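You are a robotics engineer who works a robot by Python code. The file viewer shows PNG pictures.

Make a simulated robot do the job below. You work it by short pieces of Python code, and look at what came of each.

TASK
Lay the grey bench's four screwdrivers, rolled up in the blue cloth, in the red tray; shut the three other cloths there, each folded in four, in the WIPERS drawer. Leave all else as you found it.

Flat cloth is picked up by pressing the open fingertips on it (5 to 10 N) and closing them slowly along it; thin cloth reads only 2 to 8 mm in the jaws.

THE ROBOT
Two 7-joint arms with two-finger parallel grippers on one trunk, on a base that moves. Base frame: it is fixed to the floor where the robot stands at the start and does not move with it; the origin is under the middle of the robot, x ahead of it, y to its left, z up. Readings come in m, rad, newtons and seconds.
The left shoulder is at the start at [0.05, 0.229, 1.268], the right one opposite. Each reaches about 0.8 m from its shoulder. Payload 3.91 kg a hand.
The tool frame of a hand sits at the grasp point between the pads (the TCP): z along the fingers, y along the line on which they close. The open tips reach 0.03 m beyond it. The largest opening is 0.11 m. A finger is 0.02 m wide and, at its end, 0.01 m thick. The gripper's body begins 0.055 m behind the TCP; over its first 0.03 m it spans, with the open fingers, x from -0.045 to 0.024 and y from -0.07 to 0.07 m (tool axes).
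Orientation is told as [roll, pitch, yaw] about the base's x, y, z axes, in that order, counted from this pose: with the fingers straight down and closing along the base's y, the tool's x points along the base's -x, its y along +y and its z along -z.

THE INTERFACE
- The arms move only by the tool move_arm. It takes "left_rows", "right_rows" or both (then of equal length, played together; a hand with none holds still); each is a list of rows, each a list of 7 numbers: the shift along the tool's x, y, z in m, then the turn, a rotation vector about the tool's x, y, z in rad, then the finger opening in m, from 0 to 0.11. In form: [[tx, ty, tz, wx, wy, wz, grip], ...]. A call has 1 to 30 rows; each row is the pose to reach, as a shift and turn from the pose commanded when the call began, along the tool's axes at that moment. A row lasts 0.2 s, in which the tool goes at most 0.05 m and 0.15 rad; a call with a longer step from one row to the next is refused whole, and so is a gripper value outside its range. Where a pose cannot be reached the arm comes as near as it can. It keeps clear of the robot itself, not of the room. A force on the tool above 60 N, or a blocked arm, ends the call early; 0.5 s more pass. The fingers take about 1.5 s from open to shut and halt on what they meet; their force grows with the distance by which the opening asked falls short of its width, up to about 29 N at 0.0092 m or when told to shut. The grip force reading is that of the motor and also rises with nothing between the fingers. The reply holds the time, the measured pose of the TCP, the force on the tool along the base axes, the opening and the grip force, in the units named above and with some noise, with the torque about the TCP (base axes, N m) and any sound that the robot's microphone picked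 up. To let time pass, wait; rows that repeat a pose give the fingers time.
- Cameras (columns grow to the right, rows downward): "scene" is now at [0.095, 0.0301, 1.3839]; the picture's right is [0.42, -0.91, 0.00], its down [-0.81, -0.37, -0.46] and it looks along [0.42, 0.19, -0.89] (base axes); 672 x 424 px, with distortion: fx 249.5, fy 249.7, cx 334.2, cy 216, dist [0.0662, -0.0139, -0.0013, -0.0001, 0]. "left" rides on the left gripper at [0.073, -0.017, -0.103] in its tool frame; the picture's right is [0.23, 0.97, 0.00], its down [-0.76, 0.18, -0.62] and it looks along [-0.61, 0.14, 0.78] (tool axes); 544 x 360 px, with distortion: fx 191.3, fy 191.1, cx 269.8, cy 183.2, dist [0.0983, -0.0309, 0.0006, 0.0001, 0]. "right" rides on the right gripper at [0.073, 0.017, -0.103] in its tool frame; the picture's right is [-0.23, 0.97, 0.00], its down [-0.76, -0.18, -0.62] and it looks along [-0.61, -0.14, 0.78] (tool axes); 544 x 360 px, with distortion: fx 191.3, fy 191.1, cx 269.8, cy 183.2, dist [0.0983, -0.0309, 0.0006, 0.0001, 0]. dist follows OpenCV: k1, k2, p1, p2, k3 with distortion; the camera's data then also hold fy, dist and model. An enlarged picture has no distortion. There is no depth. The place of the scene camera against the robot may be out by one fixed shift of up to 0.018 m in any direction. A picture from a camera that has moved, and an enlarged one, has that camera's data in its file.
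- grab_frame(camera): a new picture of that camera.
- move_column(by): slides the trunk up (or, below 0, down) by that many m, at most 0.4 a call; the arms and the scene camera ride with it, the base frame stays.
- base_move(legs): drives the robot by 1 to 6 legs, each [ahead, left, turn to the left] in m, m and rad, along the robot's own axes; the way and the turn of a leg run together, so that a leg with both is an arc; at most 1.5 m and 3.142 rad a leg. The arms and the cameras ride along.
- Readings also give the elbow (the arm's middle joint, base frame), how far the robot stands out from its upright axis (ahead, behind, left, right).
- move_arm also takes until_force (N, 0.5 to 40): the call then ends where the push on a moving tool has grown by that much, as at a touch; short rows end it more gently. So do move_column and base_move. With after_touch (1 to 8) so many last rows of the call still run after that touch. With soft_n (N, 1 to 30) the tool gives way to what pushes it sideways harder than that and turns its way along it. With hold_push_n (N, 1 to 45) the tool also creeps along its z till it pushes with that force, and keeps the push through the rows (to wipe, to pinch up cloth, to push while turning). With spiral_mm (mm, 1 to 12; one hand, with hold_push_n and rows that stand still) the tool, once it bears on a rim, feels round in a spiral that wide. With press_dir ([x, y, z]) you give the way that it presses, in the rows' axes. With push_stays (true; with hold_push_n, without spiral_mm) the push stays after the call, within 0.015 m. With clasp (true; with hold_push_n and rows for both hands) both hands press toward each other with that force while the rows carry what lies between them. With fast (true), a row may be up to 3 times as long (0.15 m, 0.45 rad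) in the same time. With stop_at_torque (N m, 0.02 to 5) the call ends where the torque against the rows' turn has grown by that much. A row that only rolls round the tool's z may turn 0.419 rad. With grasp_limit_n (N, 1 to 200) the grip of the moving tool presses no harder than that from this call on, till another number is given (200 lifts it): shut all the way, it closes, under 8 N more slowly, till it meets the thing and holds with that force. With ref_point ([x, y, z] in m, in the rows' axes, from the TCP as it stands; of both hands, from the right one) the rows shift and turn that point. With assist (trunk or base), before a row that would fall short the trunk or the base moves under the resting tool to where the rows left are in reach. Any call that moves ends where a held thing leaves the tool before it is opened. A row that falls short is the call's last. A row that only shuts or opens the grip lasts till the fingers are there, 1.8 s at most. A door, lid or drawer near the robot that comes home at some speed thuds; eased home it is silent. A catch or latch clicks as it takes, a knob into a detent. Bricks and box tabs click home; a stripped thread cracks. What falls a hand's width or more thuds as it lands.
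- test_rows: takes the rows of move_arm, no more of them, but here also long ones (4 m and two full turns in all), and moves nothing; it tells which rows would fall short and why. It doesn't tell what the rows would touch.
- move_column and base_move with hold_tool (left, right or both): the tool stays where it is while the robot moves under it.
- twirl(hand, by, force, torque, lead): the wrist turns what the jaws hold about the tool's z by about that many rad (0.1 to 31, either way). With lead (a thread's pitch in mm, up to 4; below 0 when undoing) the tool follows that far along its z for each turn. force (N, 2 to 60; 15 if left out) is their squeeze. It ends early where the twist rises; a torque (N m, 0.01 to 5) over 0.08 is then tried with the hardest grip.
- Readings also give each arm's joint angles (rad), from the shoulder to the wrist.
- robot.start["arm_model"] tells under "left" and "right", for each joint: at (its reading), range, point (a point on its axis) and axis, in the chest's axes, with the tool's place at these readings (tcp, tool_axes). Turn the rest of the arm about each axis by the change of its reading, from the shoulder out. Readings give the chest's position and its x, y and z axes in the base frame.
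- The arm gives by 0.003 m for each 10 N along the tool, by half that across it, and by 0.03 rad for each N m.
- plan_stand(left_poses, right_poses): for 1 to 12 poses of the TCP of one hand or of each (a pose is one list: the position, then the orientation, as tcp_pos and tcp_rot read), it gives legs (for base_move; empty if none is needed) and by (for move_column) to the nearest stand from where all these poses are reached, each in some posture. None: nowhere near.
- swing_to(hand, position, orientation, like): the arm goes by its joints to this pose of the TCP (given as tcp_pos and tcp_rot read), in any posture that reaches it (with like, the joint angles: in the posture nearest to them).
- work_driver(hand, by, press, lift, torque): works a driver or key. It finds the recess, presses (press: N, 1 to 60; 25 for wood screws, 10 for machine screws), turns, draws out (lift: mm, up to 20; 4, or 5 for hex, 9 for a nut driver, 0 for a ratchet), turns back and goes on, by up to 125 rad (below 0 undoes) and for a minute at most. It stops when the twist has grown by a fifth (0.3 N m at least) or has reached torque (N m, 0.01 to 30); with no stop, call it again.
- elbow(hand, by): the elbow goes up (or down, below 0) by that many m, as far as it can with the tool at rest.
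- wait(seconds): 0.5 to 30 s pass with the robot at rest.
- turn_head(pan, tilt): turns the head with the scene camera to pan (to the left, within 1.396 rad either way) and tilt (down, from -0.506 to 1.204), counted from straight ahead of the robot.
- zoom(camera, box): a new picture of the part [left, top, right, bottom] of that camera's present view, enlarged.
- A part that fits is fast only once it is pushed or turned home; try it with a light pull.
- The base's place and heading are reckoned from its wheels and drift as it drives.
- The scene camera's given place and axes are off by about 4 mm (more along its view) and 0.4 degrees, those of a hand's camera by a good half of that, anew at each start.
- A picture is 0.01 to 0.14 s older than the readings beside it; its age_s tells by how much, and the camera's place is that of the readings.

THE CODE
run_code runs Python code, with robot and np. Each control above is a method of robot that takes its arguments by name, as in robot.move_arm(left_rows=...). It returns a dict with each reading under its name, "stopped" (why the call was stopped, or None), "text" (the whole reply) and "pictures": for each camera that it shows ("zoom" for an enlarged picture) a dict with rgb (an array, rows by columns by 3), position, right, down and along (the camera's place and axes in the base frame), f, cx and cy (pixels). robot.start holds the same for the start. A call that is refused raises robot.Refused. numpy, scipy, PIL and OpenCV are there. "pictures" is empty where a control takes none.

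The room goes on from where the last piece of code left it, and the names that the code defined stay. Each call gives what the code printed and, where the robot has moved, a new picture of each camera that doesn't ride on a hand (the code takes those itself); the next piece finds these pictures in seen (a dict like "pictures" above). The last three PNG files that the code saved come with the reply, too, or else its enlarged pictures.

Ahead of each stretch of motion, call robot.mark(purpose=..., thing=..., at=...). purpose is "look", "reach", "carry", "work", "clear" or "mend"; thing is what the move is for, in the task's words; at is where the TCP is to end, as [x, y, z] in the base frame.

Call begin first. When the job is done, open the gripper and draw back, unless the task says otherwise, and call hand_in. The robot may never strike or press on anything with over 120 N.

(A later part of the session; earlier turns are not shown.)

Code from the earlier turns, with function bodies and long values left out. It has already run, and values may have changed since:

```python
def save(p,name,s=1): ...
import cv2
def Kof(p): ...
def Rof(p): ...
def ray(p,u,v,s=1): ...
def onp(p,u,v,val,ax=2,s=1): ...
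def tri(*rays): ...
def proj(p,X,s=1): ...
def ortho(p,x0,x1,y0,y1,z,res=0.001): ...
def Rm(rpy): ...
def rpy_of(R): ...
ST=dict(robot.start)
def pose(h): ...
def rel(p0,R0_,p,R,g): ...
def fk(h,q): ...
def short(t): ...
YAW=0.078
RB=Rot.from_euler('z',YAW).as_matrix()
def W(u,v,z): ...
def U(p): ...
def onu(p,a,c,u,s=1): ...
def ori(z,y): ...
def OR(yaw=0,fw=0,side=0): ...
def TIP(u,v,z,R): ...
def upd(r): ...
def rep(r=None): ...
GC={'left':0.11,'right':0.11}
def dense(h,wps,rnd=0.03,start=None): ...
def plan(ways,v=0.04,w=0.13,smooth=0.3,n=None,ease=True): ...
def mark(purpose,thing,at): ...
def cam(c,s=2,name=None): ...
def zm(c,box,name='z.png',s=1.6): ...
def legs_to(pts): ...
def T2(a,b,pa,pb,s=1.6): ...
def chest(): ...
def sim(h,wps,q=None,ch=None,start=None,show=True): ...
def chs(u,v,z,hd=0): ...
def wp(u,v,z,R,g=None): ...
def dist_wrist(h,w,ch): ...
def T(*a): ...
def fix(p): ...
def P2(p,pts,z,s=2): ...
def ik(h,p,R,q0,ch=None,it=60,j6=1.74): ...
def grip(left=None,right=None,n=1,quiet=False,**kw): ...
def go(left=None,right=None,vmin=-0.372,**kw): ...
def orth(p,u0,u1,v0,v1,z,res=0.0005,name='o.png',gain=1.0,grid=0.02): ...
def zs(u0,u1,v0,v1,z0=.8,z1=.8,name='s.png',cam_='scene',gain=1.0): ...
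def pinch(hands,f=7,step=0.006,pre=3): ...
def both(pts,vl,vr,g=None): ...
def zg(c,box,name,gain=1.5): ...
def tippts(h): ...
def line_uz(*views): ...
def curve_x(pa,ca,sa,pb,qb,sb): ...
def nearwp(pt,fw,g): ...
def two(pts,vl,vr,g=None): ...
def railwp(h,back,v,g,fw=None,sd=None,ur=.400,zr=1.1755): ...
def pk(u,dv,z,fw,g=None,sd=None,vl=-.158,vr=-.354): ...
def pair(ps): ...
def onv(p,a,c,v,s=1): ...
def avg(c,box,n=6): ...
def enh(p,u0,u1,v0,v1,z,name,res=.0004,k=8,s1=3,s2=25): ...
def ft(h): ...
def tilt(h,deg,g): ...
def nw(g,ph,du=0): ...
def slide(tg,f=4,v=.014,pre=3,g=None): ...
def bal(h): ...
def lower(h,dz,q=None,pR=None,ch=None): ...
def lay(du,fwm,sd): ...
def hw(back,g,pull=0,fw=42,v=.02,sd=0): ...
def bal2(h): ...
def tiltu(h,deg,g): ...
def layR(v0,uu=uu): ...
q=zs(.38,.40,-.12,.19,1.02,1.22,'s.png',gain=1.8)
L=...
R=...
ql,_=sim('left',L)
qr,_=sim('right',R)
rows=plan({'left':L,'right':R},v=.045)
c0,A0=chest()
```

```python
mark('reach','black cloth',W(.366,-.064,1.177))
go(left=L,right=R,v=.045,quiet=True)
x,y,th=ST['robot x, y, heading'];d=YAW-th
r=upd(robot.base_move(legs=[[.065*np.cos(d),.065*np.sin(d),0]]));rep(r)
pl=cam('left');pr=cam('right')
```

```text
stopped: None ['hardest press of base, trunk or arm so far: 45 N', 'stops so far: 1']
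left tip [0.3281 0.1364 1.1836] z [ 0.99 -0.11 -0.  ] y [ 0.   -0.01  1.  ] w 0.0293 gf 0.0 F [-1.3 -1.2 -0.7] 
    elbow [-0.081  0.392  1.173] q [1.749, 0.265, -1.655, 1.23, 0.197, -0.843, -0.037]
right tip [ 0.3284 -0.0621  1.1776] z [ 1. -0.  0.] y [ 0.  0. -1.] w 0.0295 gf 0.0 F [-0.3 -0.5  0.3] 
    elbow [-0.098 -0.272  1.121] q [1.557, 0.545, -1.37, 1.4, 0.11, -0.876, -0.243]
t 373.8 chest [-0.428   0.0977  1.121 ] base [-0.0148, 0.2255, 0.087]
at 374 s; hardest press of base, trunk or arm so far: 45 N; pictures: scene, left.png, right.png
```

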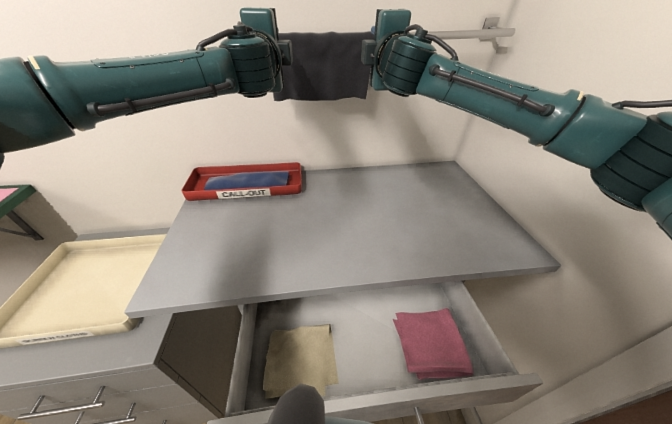

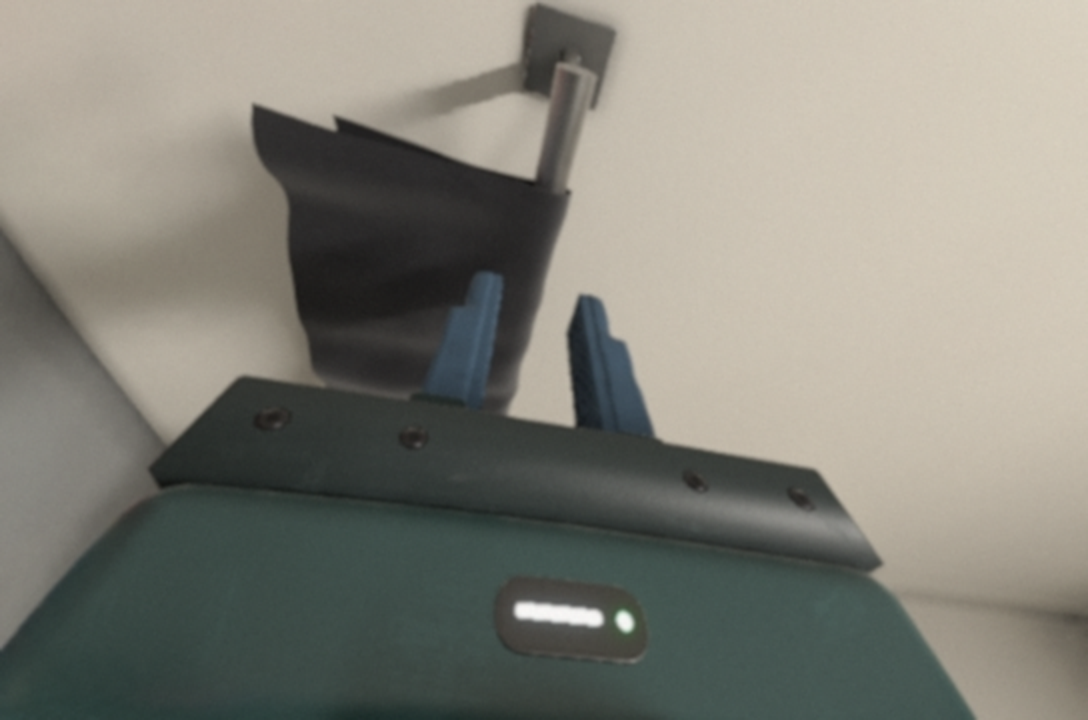

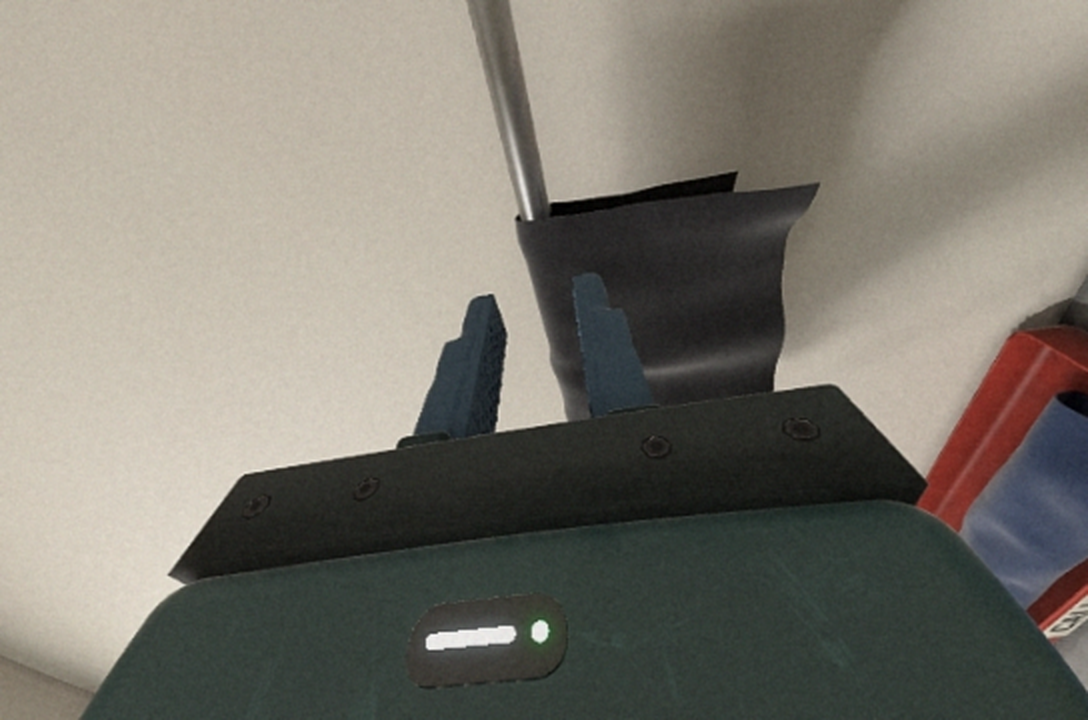

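```python
zl=zg('left',[115,20,305,130],'z1.png',1.5);zr=zg('right',[240,60,420,130],'z2.png',1.5)
pl=robot.grab_frame(camera='left')['pictures']['left'];pr=robot.grab_frame(camera='right')['pictures']['right'];pl0,pr0=pl,pr
print('front L corner',T((pl,254,104,2),(q,224,574,1.6)),'front R corner',T((pr,819,183,2),(q,839,562,1.6)))
print('top L',T((pl,571,189,2),(q,170,137,1.6)),'top R',T((pr,516,216,2),(q,888,127,1.6)))
for u in(.388,.393):
    print(u,'rail L',[onu(pl,*x,u,2).round(4) for x in[(554,180),(568,100)]],'rail R',[onu(pr,*x,u,2).round(4) for x in[(535,205),(500,50)]])
for u in(.395,.40,.405):print(u,'back corners',onu(pl,335,117,u,2).round(4),onu(pr,738,172,u,2).round(4))
for u in(.38,.385,.39):print(u,'front corners',onu(pl,254,104,u,2).round(4),onu(pr,819,183,u,2).round(4))
```

```text
front L corner (array([0.3914, 0.161 , 1.0557]), [0.0038, 0.0038]) front R corner (array([ 0.3708, -0.0674,  1.058 ]), [0.0031, 0.0031])
top L (array([0.385 , 0.1607, 1.1893]), [0.002, 0.002]) top R (array([ 0.3882, -0.0795,  1.1867]), [0.0007, 0.0007])
0.388 rail L [array([0.388 , 0.1626, 1.1829]), array([0.388 , 0.1916, 1.1811])] rail R [array([ 0.388 , -0.082 ,  1.1759]), array([ 0.388 , -0.1373,  1.1758])]
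0.393 rail L [array([0.393 , 0.1609, 1.1833]), array([0.393 , 0.1908, 1.1815])] rail R [array([ 0.393 , -0.0806,  1.1764]), array([ 0.393 , -0.1374,  1.1763])]
0.395 back corners [0.395  0.1616 1.0884] [ 0.395  -0.0713  1.083 ]
0.4 back corners [0.4    0.16   1.0864] [ 0.4    -0.0697  1.081 ]
0.405 back corners [0.405  0.1584 1.0843] [ 0.405  -0.0681  1.0791]
0.38 front corners [0.38   0.1632 1.0659] [ 0.38   -0.063   1.0559]
0.385 front corners [0.385  0.1614 1.063 ] [ 0.385  -0.061   1.0531]
0.39 front corners [0.39   0.1597 1.0602] [ 0.39   -0.0591  1.0502]
at 374 s; hardest press of base, trunk or arm so far: 45 N; pictures: z1.png, z2.png
```

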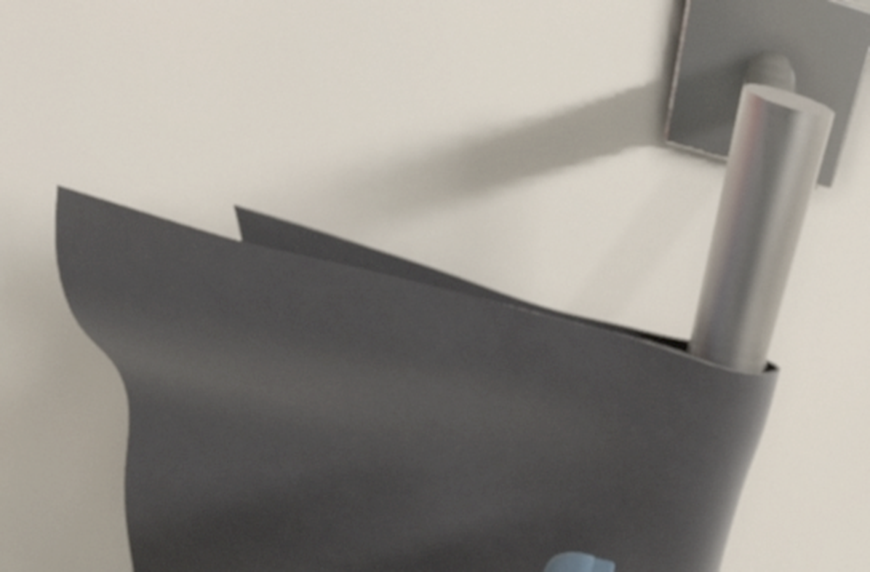

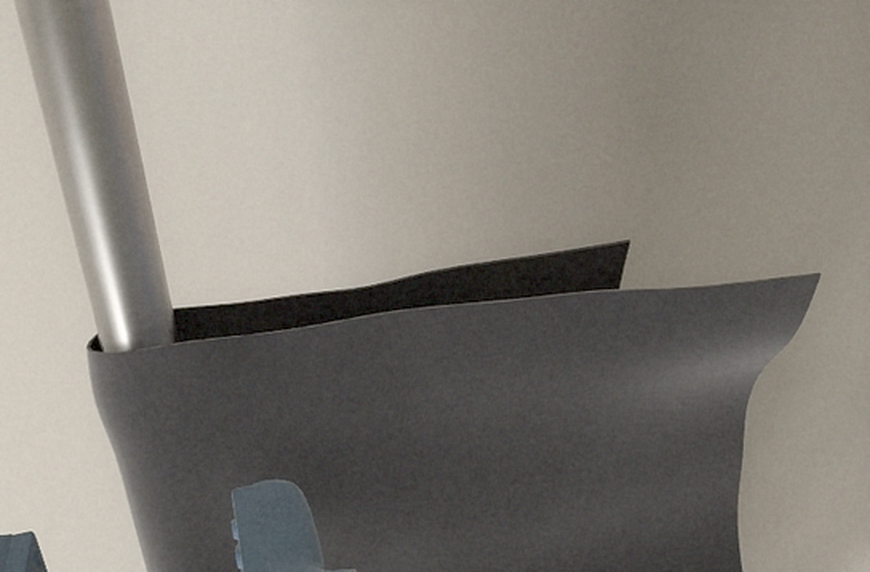

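```python
def rw(h,x,dz,g,v=None,fw=90):
    ur=.390;zr={'left':1.1828,'right':1.1762}[h];v={'left':.138,'right':-.057}[h] if v is None else v
    return wp(ur+x,v,zr+dz,OR(-90,fw,-6) if h=='left' else OR(90,fw,0),g)
mark('reach','black cloth',rw('right',.004,.002,.03)[0])
go(left=[rw('left',-.022,.002,.03)],right=[rw('right',-.022,.002,.03)],v=.018,quiet=True)
pl1=cam('left',name='l1.png');pr1=cam('right',name='r1.png')
pl1=robot.grab_frame(camera='left')['pictures']['left'];pr1=robot.grab_frame(camera='right')['pictures']['right']
```

```text
at 375 s; hardest press of base, trunk or arm so far: 45 N; pictures: scene, l1.png, r1.png
```

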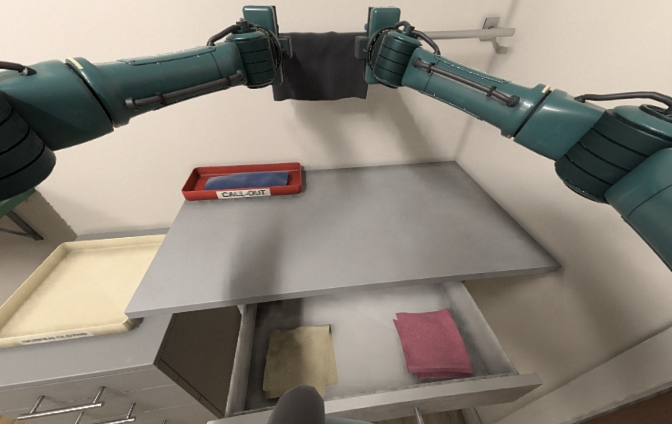

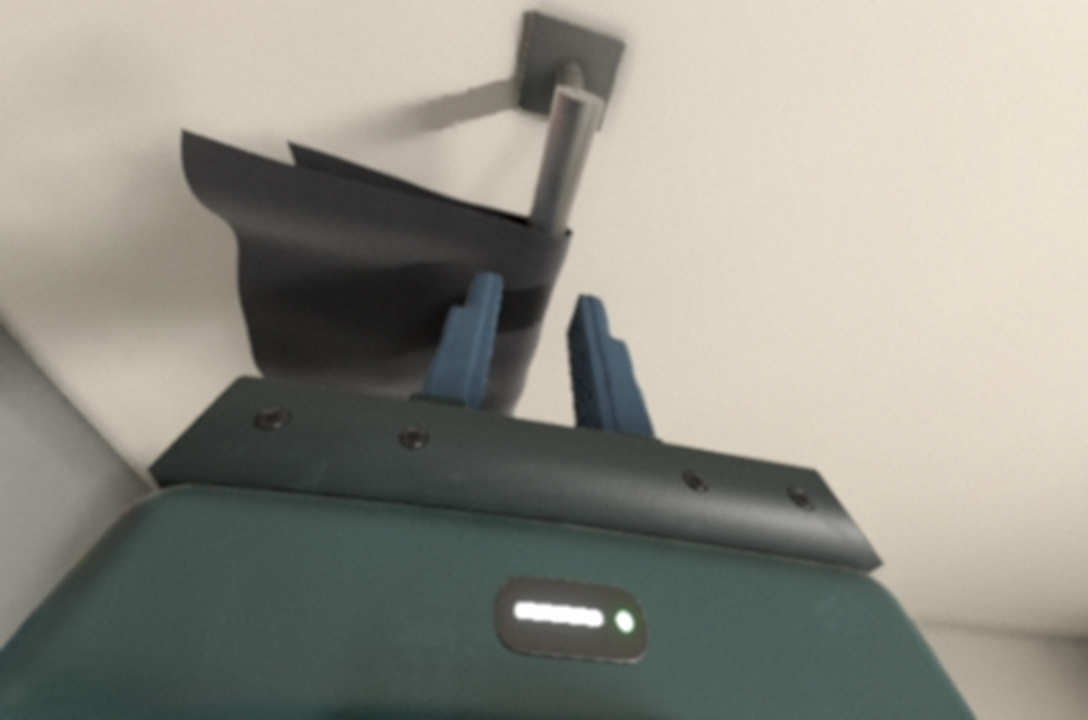

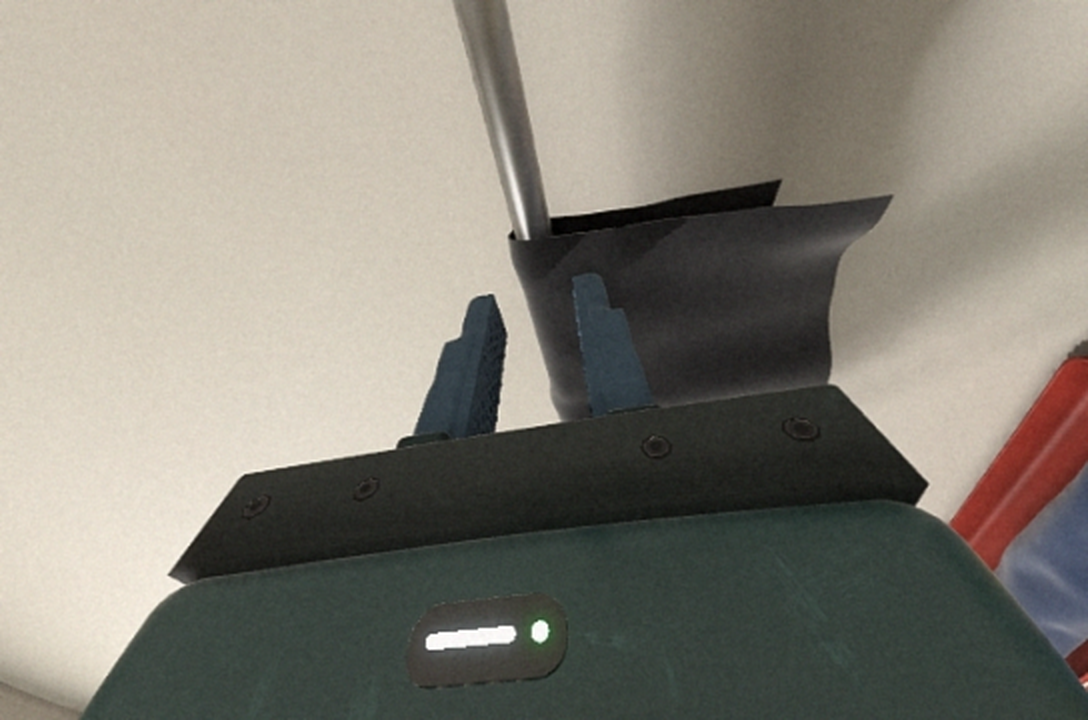

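```python
zl=zg('left',[240,30,320,130],'z1.png',1.5);zr=zg('right',[230,60,310,140],'z2.png',1.5)
print('L front',T((pl0,254,104,2),(pl1,182,129,2)),'back',T((pl0,335,117,2),(pl1,288,141,2)),'top',T((pl0,571,189,2),(pl1,572,230,2)))
print('R front',T((pr0,819,183,2),(pr1,893,195,2)),'back',T((pr0,738,172,2),(pr1,782,179,2)),'top',T((pr0,516,216,2),(pr1,510,232,2)))
def railprof(p,h):
    "silhouette angles of the bare rail -> axis (u,z) with radius .008"
    out=[]
    g=cv2.cvtColor(p['rgb'],cv2.COLOR_RGB2GRAY).astype('f4')
    return g
print(zl['rgb'].shape,zr['rgb'].shape)
```

```text
L front (array([0.3868, 0.1612, 1.0618]), [0.0004, 0.0004]) back (array([0.4043, 0.1591, 1.0843]), [0.0006, 0.0006]) top (array([0.3943, 0.1584, 1.1921]), [0.0001, 0.0001])
R front (array([ 0.3808, -0.0628,  1.0554]), [0.0001, 0.0001]) back (array([ 0.4099, -0.0668,  1.0771]), [0.0002, 0.0002]) top (array([ 0.4137, -0.0719,  1.1896]), [0.0001, 0.0001])
(358, 544, 3) (358, 544, 3)
at 375 s; hardest press of base, trunk or arm so far: 45 N; pictures: z1.png, z2.png
```

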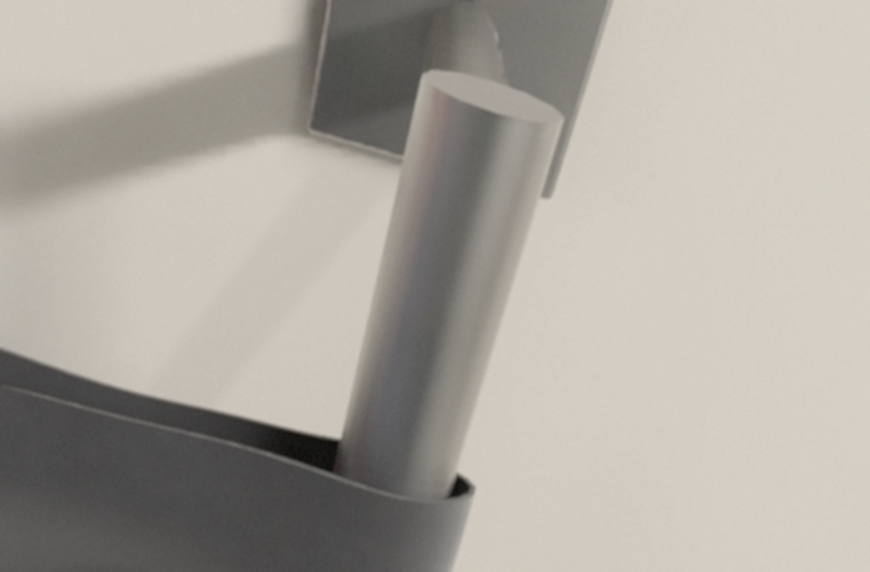

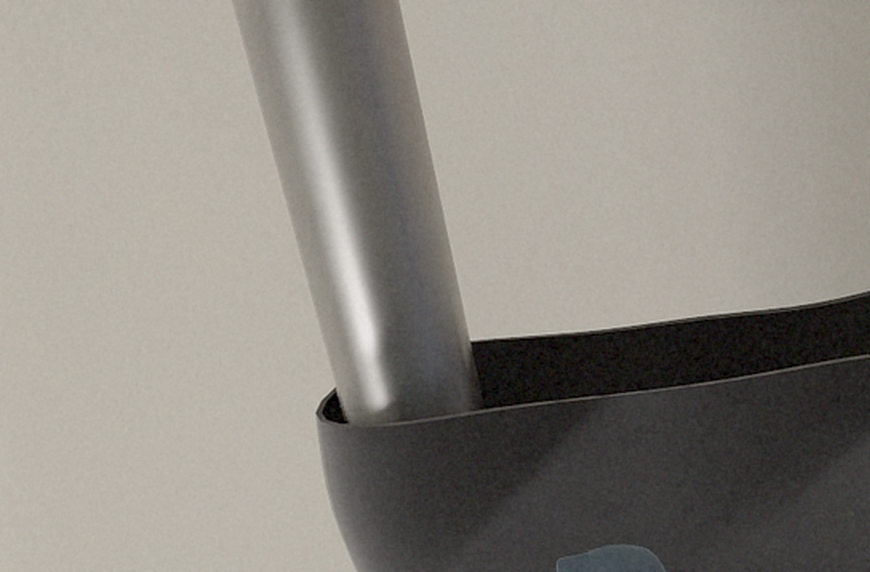

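```python
def rax(p,a,b,r=.008):
    an=[]
    for x in(a,b):
        o,w=ray(p,*x,1.6);o=U(o);w=RB.T@w;an.append(np.arctan2(w[2],w[0]))
    d=r/np.sin(abs(an[0]-an[1])/2);m=np.mean(an);return np.round([o[0]+d*np.cos(m),o[2]+d*np.sin(m)],4)
print(rax(zl,(374,300),(507,300)),rax(zl,(408,150),(552,150)),rax(zl,(350,400),(477,400)))
print(rax(zr,(286,200),(442,200)),rax(zr,(247,50),(410,50)),rax(zr,(315,310),(464,310)))
print(onu(zl,474,488,.393,1.6),onu(zr,316,412,.393,1.6))
```

```text
[0.4    1.1827] [0.4003 1.1828] [0.3981 1.1823]
[0.4013 1.1777] [0.4036 1.1778] [0.4014 1.1779]
[0.393  0.1582 1.1926] [ 0.393  -0.077   1.1876]
at 375 s; hardest press of base, trunk or arm so far: 45 N; pictures: none, as the robot has not moved
```

```python
def rw(h,x,dz,g,v=None,fw=90):
    ur=.398;zr={'left':1.1826,'right':1.1774}[h];v={'left':.136,'right':-.054}[h] if v is None else v
    return wp(ur+x,v,zr+dz,OR(-90,fw,-6) if h=='left' else OR(90,fw,0),g)
mark('reach','black cloth',rw('right',.005,.002,.03)[0])
go(left=[rw('left',.005,.0015,.03)],right=[rw('right',.005,.0015,.03)],v=.008)
cam('left',name='l1.png');cam('right',name='r1.png')
pl2=robot.grab_frame(camera='left')['pictures']['left'];pr2=robot.grab_frame(camera='right')['pictures']['right']
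```

```text
stopped: None ["left joints allow a turn about the tool's z of: [3.491, -4.363]", "right joints allow a turn about the tool's z of: [4.887, -3.665]", 'hardest press of base, trunk or arm so far: 45 N', 'stops so far: 1']
left tip [0.4026 0.1371 1.1849] z [ 0.99 -0.11  0.01] y [-0.  0.  1.] w 0.0293 gf 0.1 F [-1.2 -1.2 -0.7] 
    elbow [-0.071  0.318  1.161] q [1.705, 0.023, -1.639, 0.649, 0.243, -0.513, -0.127]
right tip [ 0.4028 -0.0544  1.1782] z [ 1. -0. -0.] y [-0.  0. -1.] w 0.0295 gf 0.0 F [-0.3 -0.6 -0.1] 
    elbow [-0.073 -0.204  1.13 ] q [1.588, 0.309, -1.368, 0.904, 0.138, -0.621, -0.305]
t 376.2 chest [-0.4274  0.0975  1.1209] base [-0.0145, 0.2255, 0.087]
at 377 s; hardest press of base, trunk or arm so far: 45 N; pictures: scene, l1.png, r1.png
```

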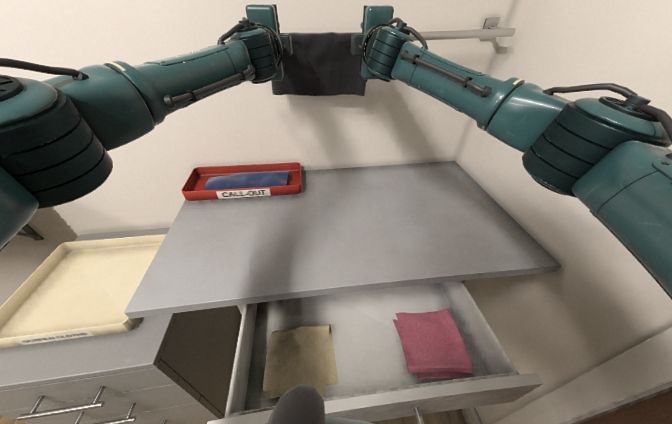

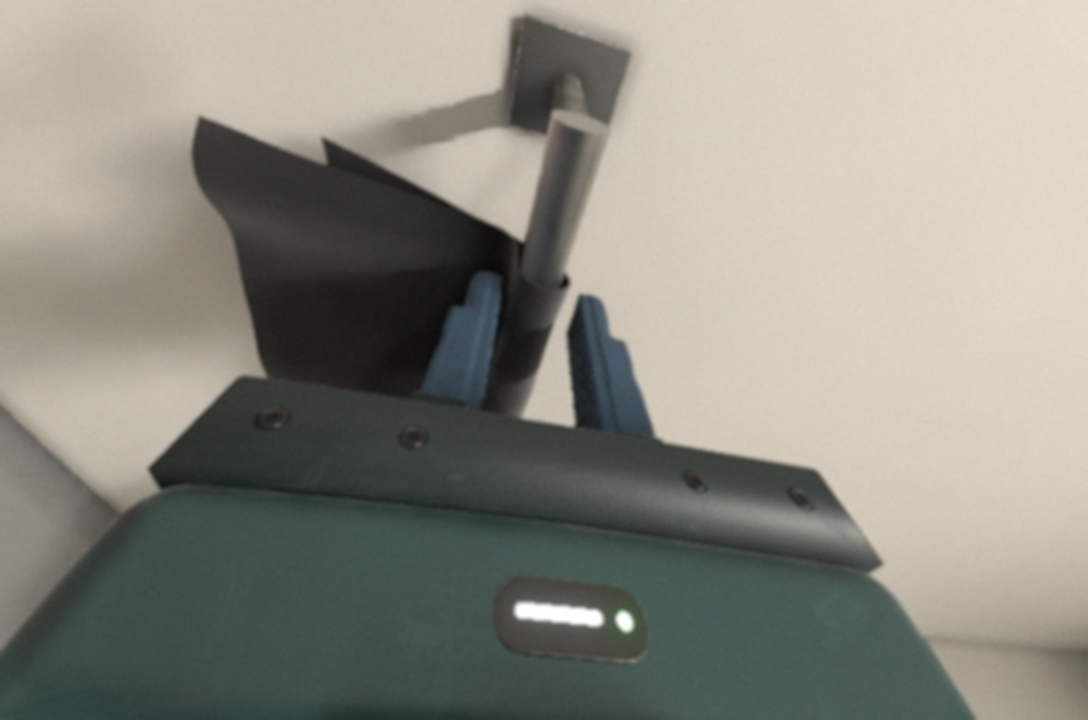

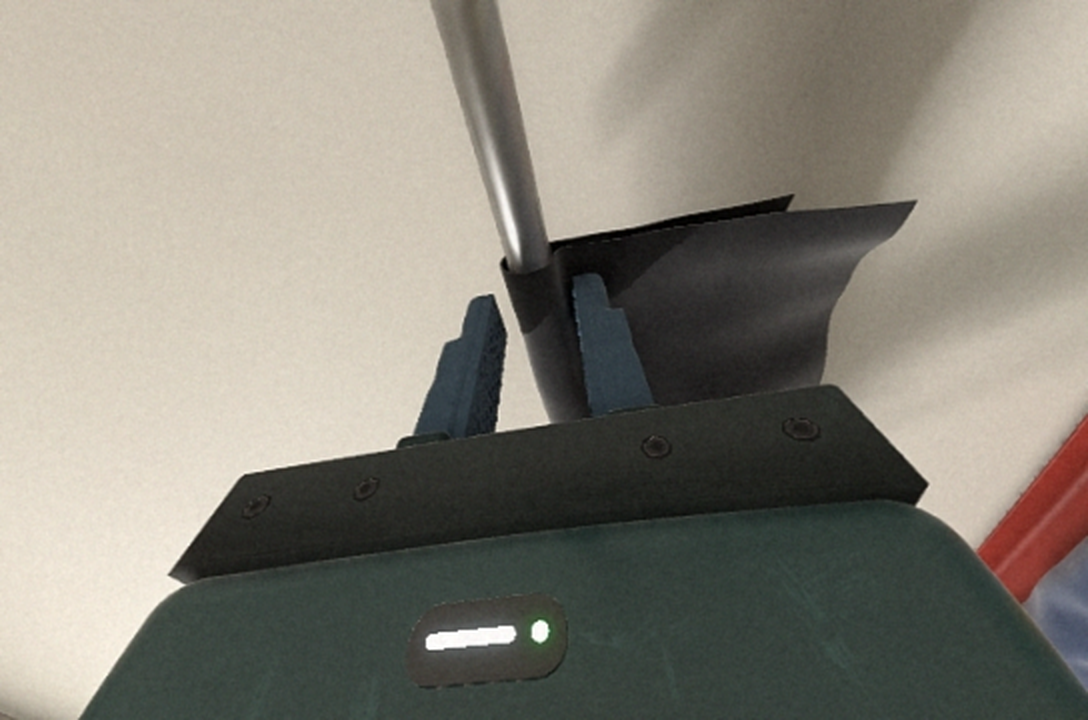

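```python
q2=zs(.38,.42,-.12,.19,1.02,1.22,'s.png',gain=1.8)
for nm,p,pt,v in[('L front',pl2,(201,116),.1612),('L back',pl2,(323,137),.1591),('R front',pr2,(917,200),-.0628),('R back',pr2,(794,194),-.0668)]:
    print(nm,onv(p,*pt,v,2).round(4),[onu(p,*pt,u,2).round(4).tolist() for u in(.40,.41,.42)])
print('rail end',T((pl0,574,72,2),(pl2,579,123,2)),T((pl1,578,95,2),(pl2,579,123,2)))
zl=zg('left',[230,90,330,190],'z1.png',2);zr=zg('right',[220,100,320,200],'z2.png',2)
```

```text
L front [0.436  0.1612 1.0594] [[0.4, 0.1756, 1.084], [0.41, 0.1716, 1.0772], [0.42, 0.1676, 1.0704]]
L back [0.4526 0.1591 1.0912] [[0.4, 0.1787, 1.1141], [0.41, 0.175, 1.1097], [0.42, 0.1713, 1.1054]]
R front [ 0.4015 -0.0628  1.0567] [[0.4, -0.0635, 1.0579], [0.41, -0.0587, 1.0499], [0.42, -0.0538, 1.0419]]
R back [ 0.42   -0.0668  1.083 ] [[0.4, -0.0748, 1.0936], [0.41, -0.0708, 1.0883], [0.42, -0.0668, 1.083]]
rail end (array([0.4078, 0.1976, 1.1825]), [0.0, 0.0]) (array([0.4011, 0.1991, 1.1818]), [0.0002, 0.0002])
at 377 s; hardest press of base, trunk or arm so far: 45 N; pictures: s.png, z1.png, z2.png
```

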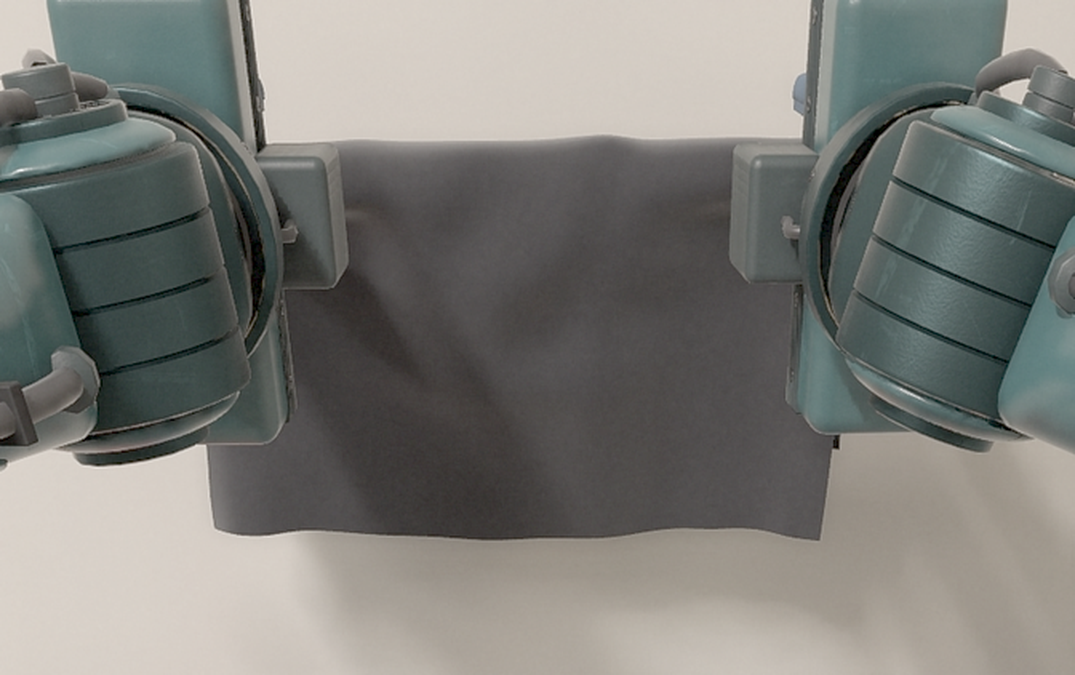

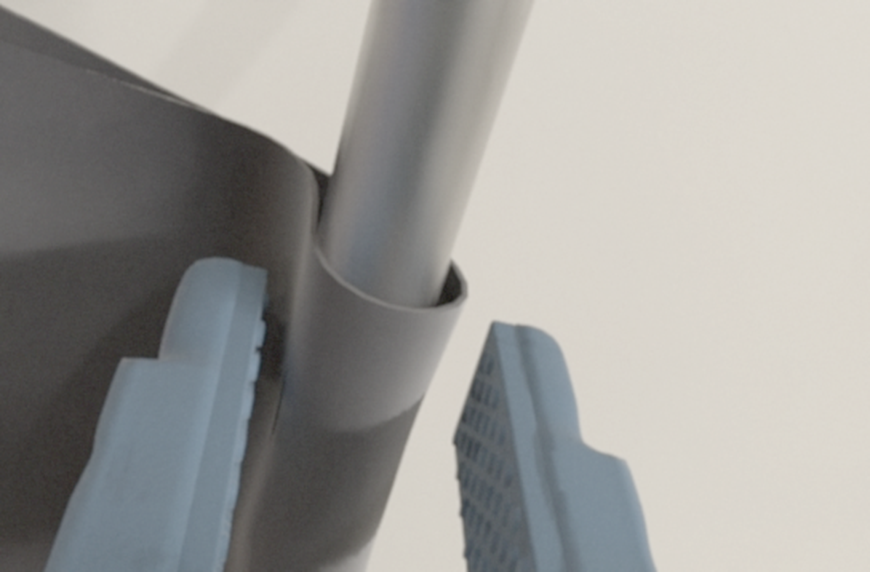

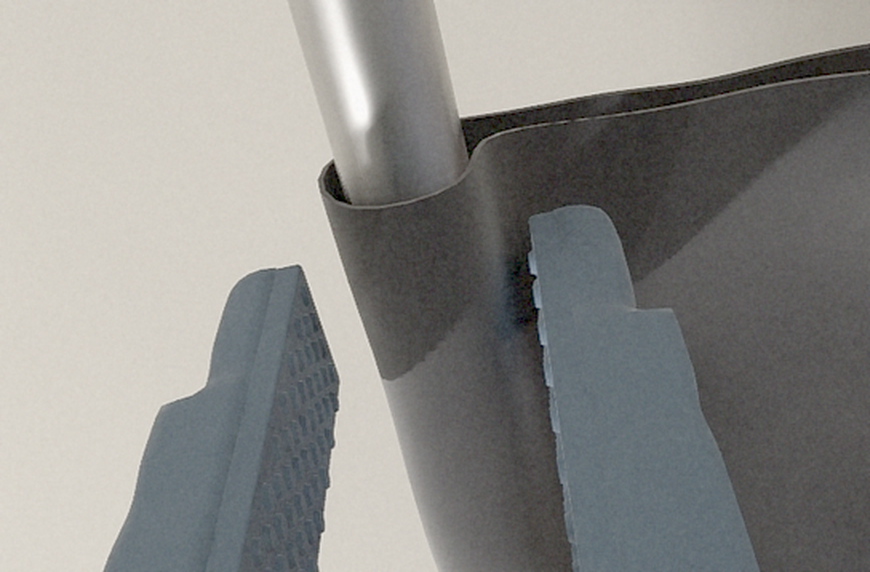

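```python
print('before L',T((pl0,254,104,2),(q,224,574,1.6)),'R',T((pr0,819,183,2),(q,839,562,1.6)))
print('now L',T((pl2,201,116,2),(q2,216,527,1.6)),'R',T((pr2,917,200,2),(q2,820,541,1.6)))
print('back R',T((pr2,794,194,2),(q2,839,448,1.6)))
for u in(.39,.40,.41):print(u,onu(q,530,572,u,1.6).round(4),onu(q2,530,539,u,1.6).round(4))
```

```text
before L (array([0.3914, 0.161 , 1.0557]), [0.0038, 0.0038]) R (array([ 0.3708, -0.0674,  1.058 ]), [0.0031, 0.0031])
now L (array([0.4277, 0.1663, 1.0617]), [0.0036, 0.0036]) R (array([ 0.3966, -0.0663,  1.0575]), [0.003, 0.003])
back R (array([ 0.4045, -0.0737,  1.0886]), [0.0025, 0.0025])
0.39 [0.39   0.0475 1.0498] [0.39   0.0467 1.0612]
0.4 [0.4    0.0469 1.047 ] [0.4    0.0461 1.0583]
0.41 [0.41   0.0464 1.0443] [0.41   0.0455 1.0554]
at 377 s; hardest press of base, trunk or arm so far: 45 N; pictures: none, as the robot has not moved
```

```python
F0={h:ft(h)[0] for h in('left','right')}
mark('work','black cloth',rw('right',.011,-.003,.023)[0])
go(left=[rw('left',.0045,-.0030,.023)],right=[rw('right',.005,-.0030,.023)],v=.003,hold=2)
for h in F0: print(h,(ft(h)[0]-F0[h]).round(2))
zl=zg('left',[230,90,330,190],'z1.png',2);zr=zg('right',[220,100,320,200],'z2.png',2)
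```

```text
stopped: None ['left_mean force: [-0.98, -1.58, -0.05]', 'right_mean force: [-0.25, -0.69, 1.05]', "left joints allow a turn about the tool's z of: [3.491, -4.363]", "right joints allow a turn about the tool's z of: [4.887, -3.665]", 'hardest press of base, trunk or arm so far: 45 N', 'stops so far: 1']
left tip [0.4024 0.1358 1.1798] z [ 0.99 -0.1  -0.  ] y [ 0.   -0.01  1.  ] w 0.0234 gf 0.4 F [-1.  -1.4  0. ] 
    elbow [-0.072  0.315  1.159] q [1.7, 0.017, -1.642, 0.646, 0.246, -0.522, -0.136]
right tip [ 0.4024 -0.054   1.1742] z [ 1.  0. -0.] y [-0.   -0.01 -1.  ] w 0.0229 gf 0.9 F [-0.2 -0.6  0.6] 
    elbow [-0.073 -0.205  1.127] q [1.578, 0.312, -1.367, 0.909, 0.12, -0.614, -0.298]
t 379.1 chest [-0.4277  0.0975  1.1209] base [-0.0145, 0.2255, 0.087]
left [ 0.18 -0.21  0.7 ]
right [ 0.1  -0.01  0.7 ]
at 379 s; hardest press of base, trunk or arm so far: 45 N; pictures: scene, z1.png, z2.png
```

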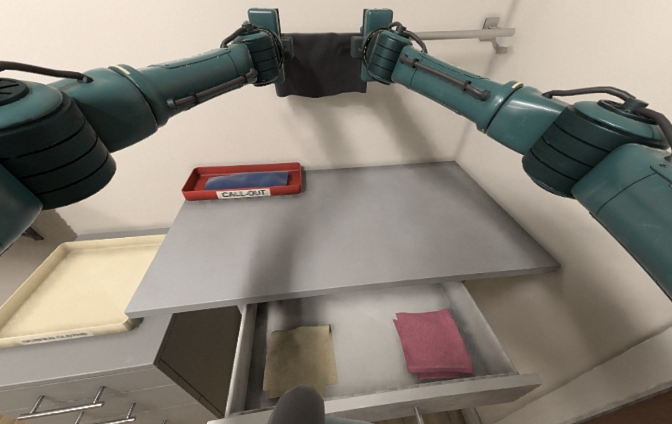

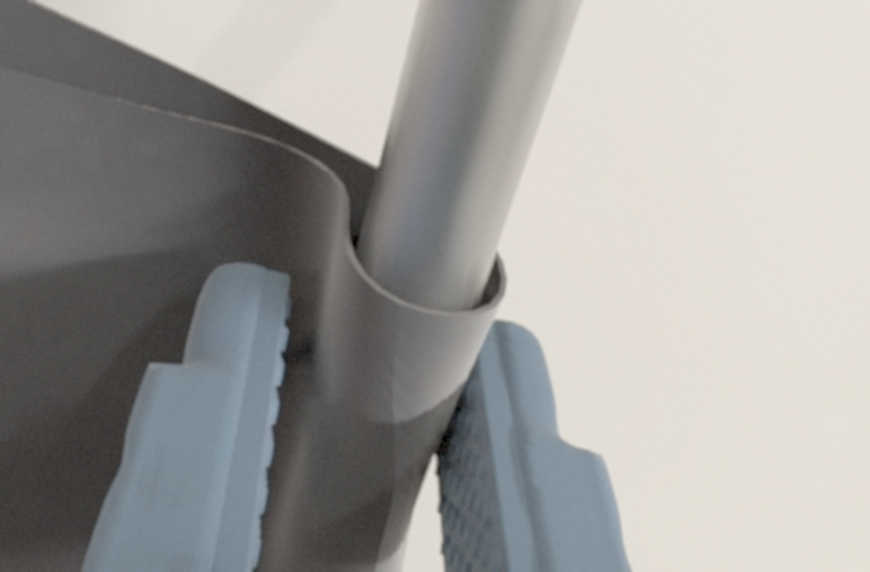

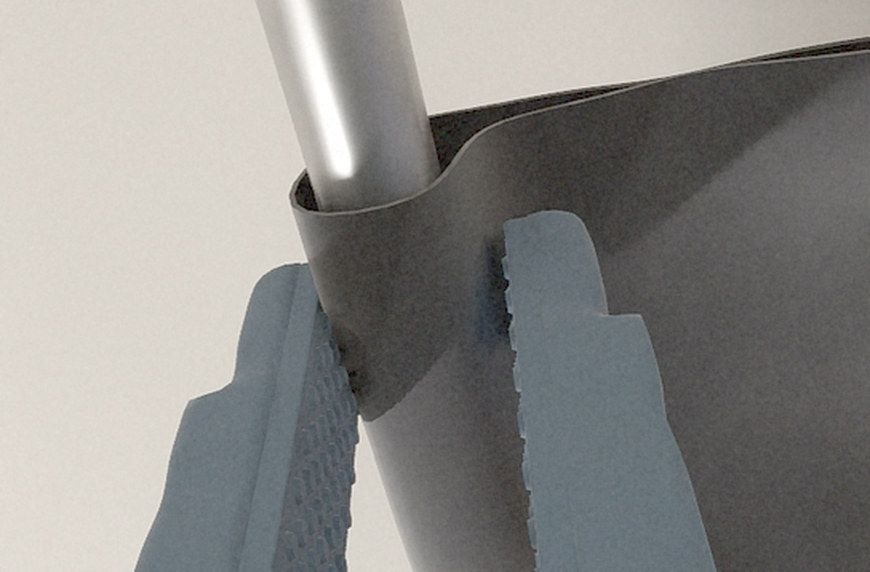

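```python
go(left=[rw('left',.005,-.0036,.023),rw('left',.0128,-.0036,.023)],right=[rw('right',.0052,-.0038,.023),rw('right',.0112,-.0038,.023)],v=.002,quiet=True)
for h in F0: print(h,(ft(h)[0]-F0[h]).round(2))
r=go(left=[rw('left',.0128,-.0005,.017)],right=[rw('right',.0112,-.0006,.017)],v=.0016,quiet=True,grasp_limit_n=9)
grip(0,0,grasp_limit_n=9)
cam('left',name='l1.png');cam('right',name='r1.png')
pl3=robot.grab_frame(camera='left')['pictures']['left'];pr3=robot.grab_frame(camera='right')['pictures']['right']
q3=zs(.38,.42,-.12,.19,1.02,1.22,'s.png',gain=1.8)
```

```text
left [-0.32 -0.28  2.  ]
right [-0.81 -0.14  1.8 ]
stopped: None ['left_mean force: [-2.78, -1.44, 0.64]', 'right_mean force: [-1.84, -0.65, 0.65]', "left joints allow a turn about the tool's z of: [3.316, -4.363]", "right joints allow a turn about the tool's z of: [4.887, -3.665]", 'hardest press of base, trunk or arm so far: 45 N', 'stops so far: 1']
left tip [0.4104 0.1356 1.1818] z [ 0.99 -0.11  0.  ] y [0. 0. 1.] w 0.0194 gf 8.2 F [-3.2 -1.  -0.9] 
    elbow [-0.073  0.301  1.158] q [1.693, -0.03, -1.635, 0.534, 0.271, -0.452, -0.162]
right tip [ 0.409  -0.0537  1.1765] z [ 1.   -0.01  0.01] y [ 0.01 -0.   -1.  ] w 0.0184 gf 7.6 F [-3.1 -0.9  0.1] 
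    elbow [-0.071 -0.194  1.128] q [1.581, 0.279, -1.361, 0.845, 0.108, -0.592, -0.293]
t 383.9 chest [-0.428   0.0976  1.1211] base [-0.0145, 0.2255, 0.087]
at 385 s; hardest press of base, trunk or arm so far: 45 N; pictures: scene, l1.png, r1.png, s.png
```

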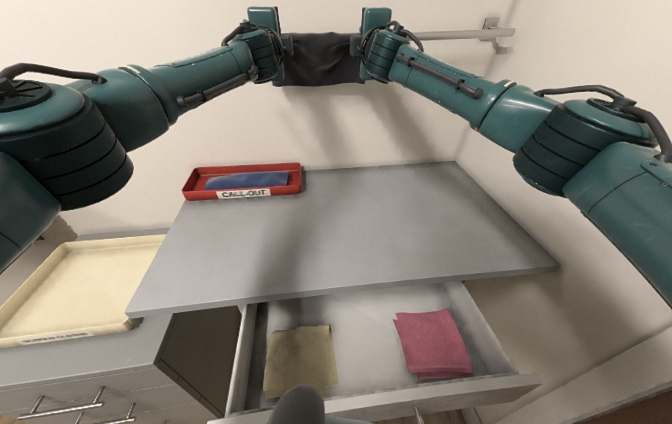

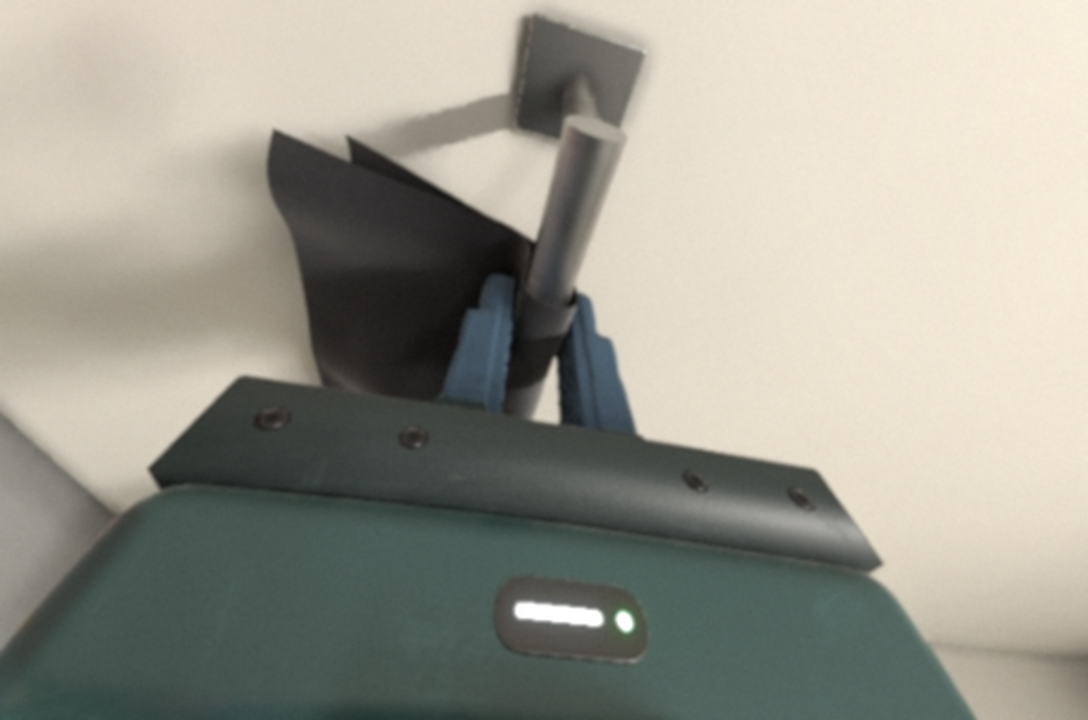

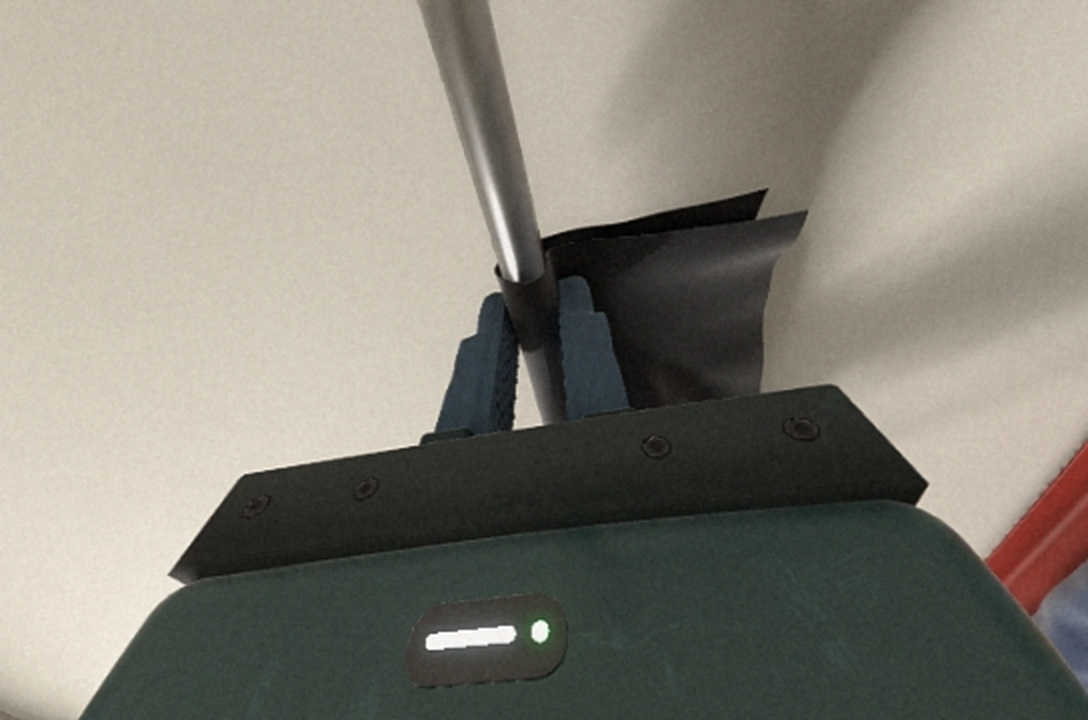

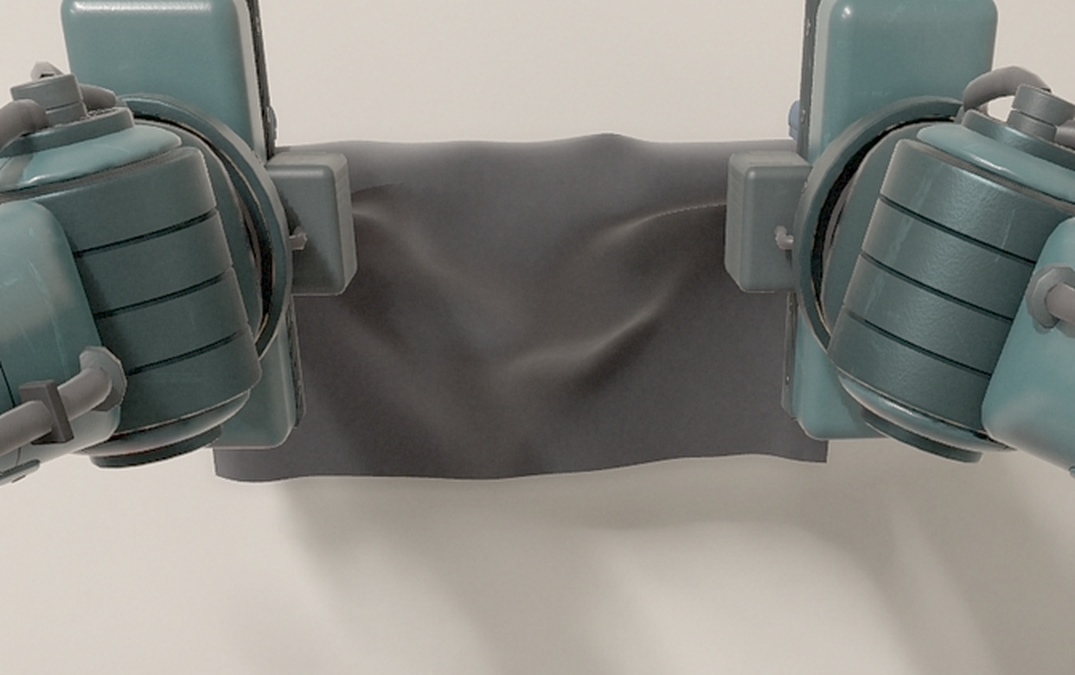

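```python
fL=T((pl3,274,128,2),(q3,216,475,1.6));fR=T((pr3,808,210,2),(q3,827,462,1.6));print(fL,fR)
for nm,p,pt,f in[('L back',pl3,(347,134),fL[0]),('R back',pr3,(768,188),fR[0])]:
    print(nm,[onu(p,*pt,f[0]+d,2).round(4).tolist() for d in(.003,.01,.02)])
def lens(h,f,b):
    za={'left':1.1826,'right':1.1774}[h];x={'left':.4104,'right':.409}[h]-.398
    Lf=x+.008+np.hypot(za-.018-f[2],f[0]-(.398+x));Lb=.014+np.hypot(za-b[2],b[0]-.407);return round(Lf,4),round(Lb,4)
print(lens('left',fL[0],onu(pl3,347,134,fL[0][0]+.01,2)),lens('right',fR[0],onu(pr3,768,188,fR[0][0]+.012,2)))
```

```text
(array([0.4371, 0.166 , 1.079 ]), [0.0038, 0.0038]) (array([ 0.4075, -0.0686,  1.0837]), [0.0029, 0.0029])
L back [[0.4401, 0.168, 1.1048], [0.4471, 0.1655, 1.1021], [0.4571, 0.1619, 1.0982]]
R back [[0.4105, -0.0766, 1.098], [0.4175, -0.0741, 1.0948], [0.4275, -0.0704, 1.0902]]
(np.float64(0.1101), np.float64(0.1039)) (np.float64(0.0947), np.float64(0.0984))
at 385 s; hardest press of base, trunk or arm so far: 45 N; pictures: none, as the robot has not moved
```

```python
import inspect
rep()
print(GC)
p=cam('scene')
```

```text
left tip [0.4104 0.1356 1.1818] z [ 0.99 -0.11  0.  ] y [0. 0. 1.] w 0.0194 gf 8.2 F [-3.2 -1.  -0.9] 
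    elbow [-0.073  0.301  1.158] q [1.693, -0.03, -1.635, 0.534, 0.271, -0.452, -0.162]
right tip [ 0.409  -0.0537  1.1765] z [ 1.   -0.01  0.01] y [ 0.01 -0.   -1.  ] w 0.0184 gf 7.6 F [-3.1 -0.9  0.1] 
    elbow [-0.071 -0.194  1.128] q [1.581, 0.279, -1.361, 0.845, 0.108, -0.592, -0.293]
t 383.9 chest [-0.428   0.0976  1.1211] base [-0.0145, 0.2255, 0.087]
{'left': 0, 'right': 0}
at 385 s; hardest press of base, trunk or arm so far: 45 N; pictures: scene.png
```

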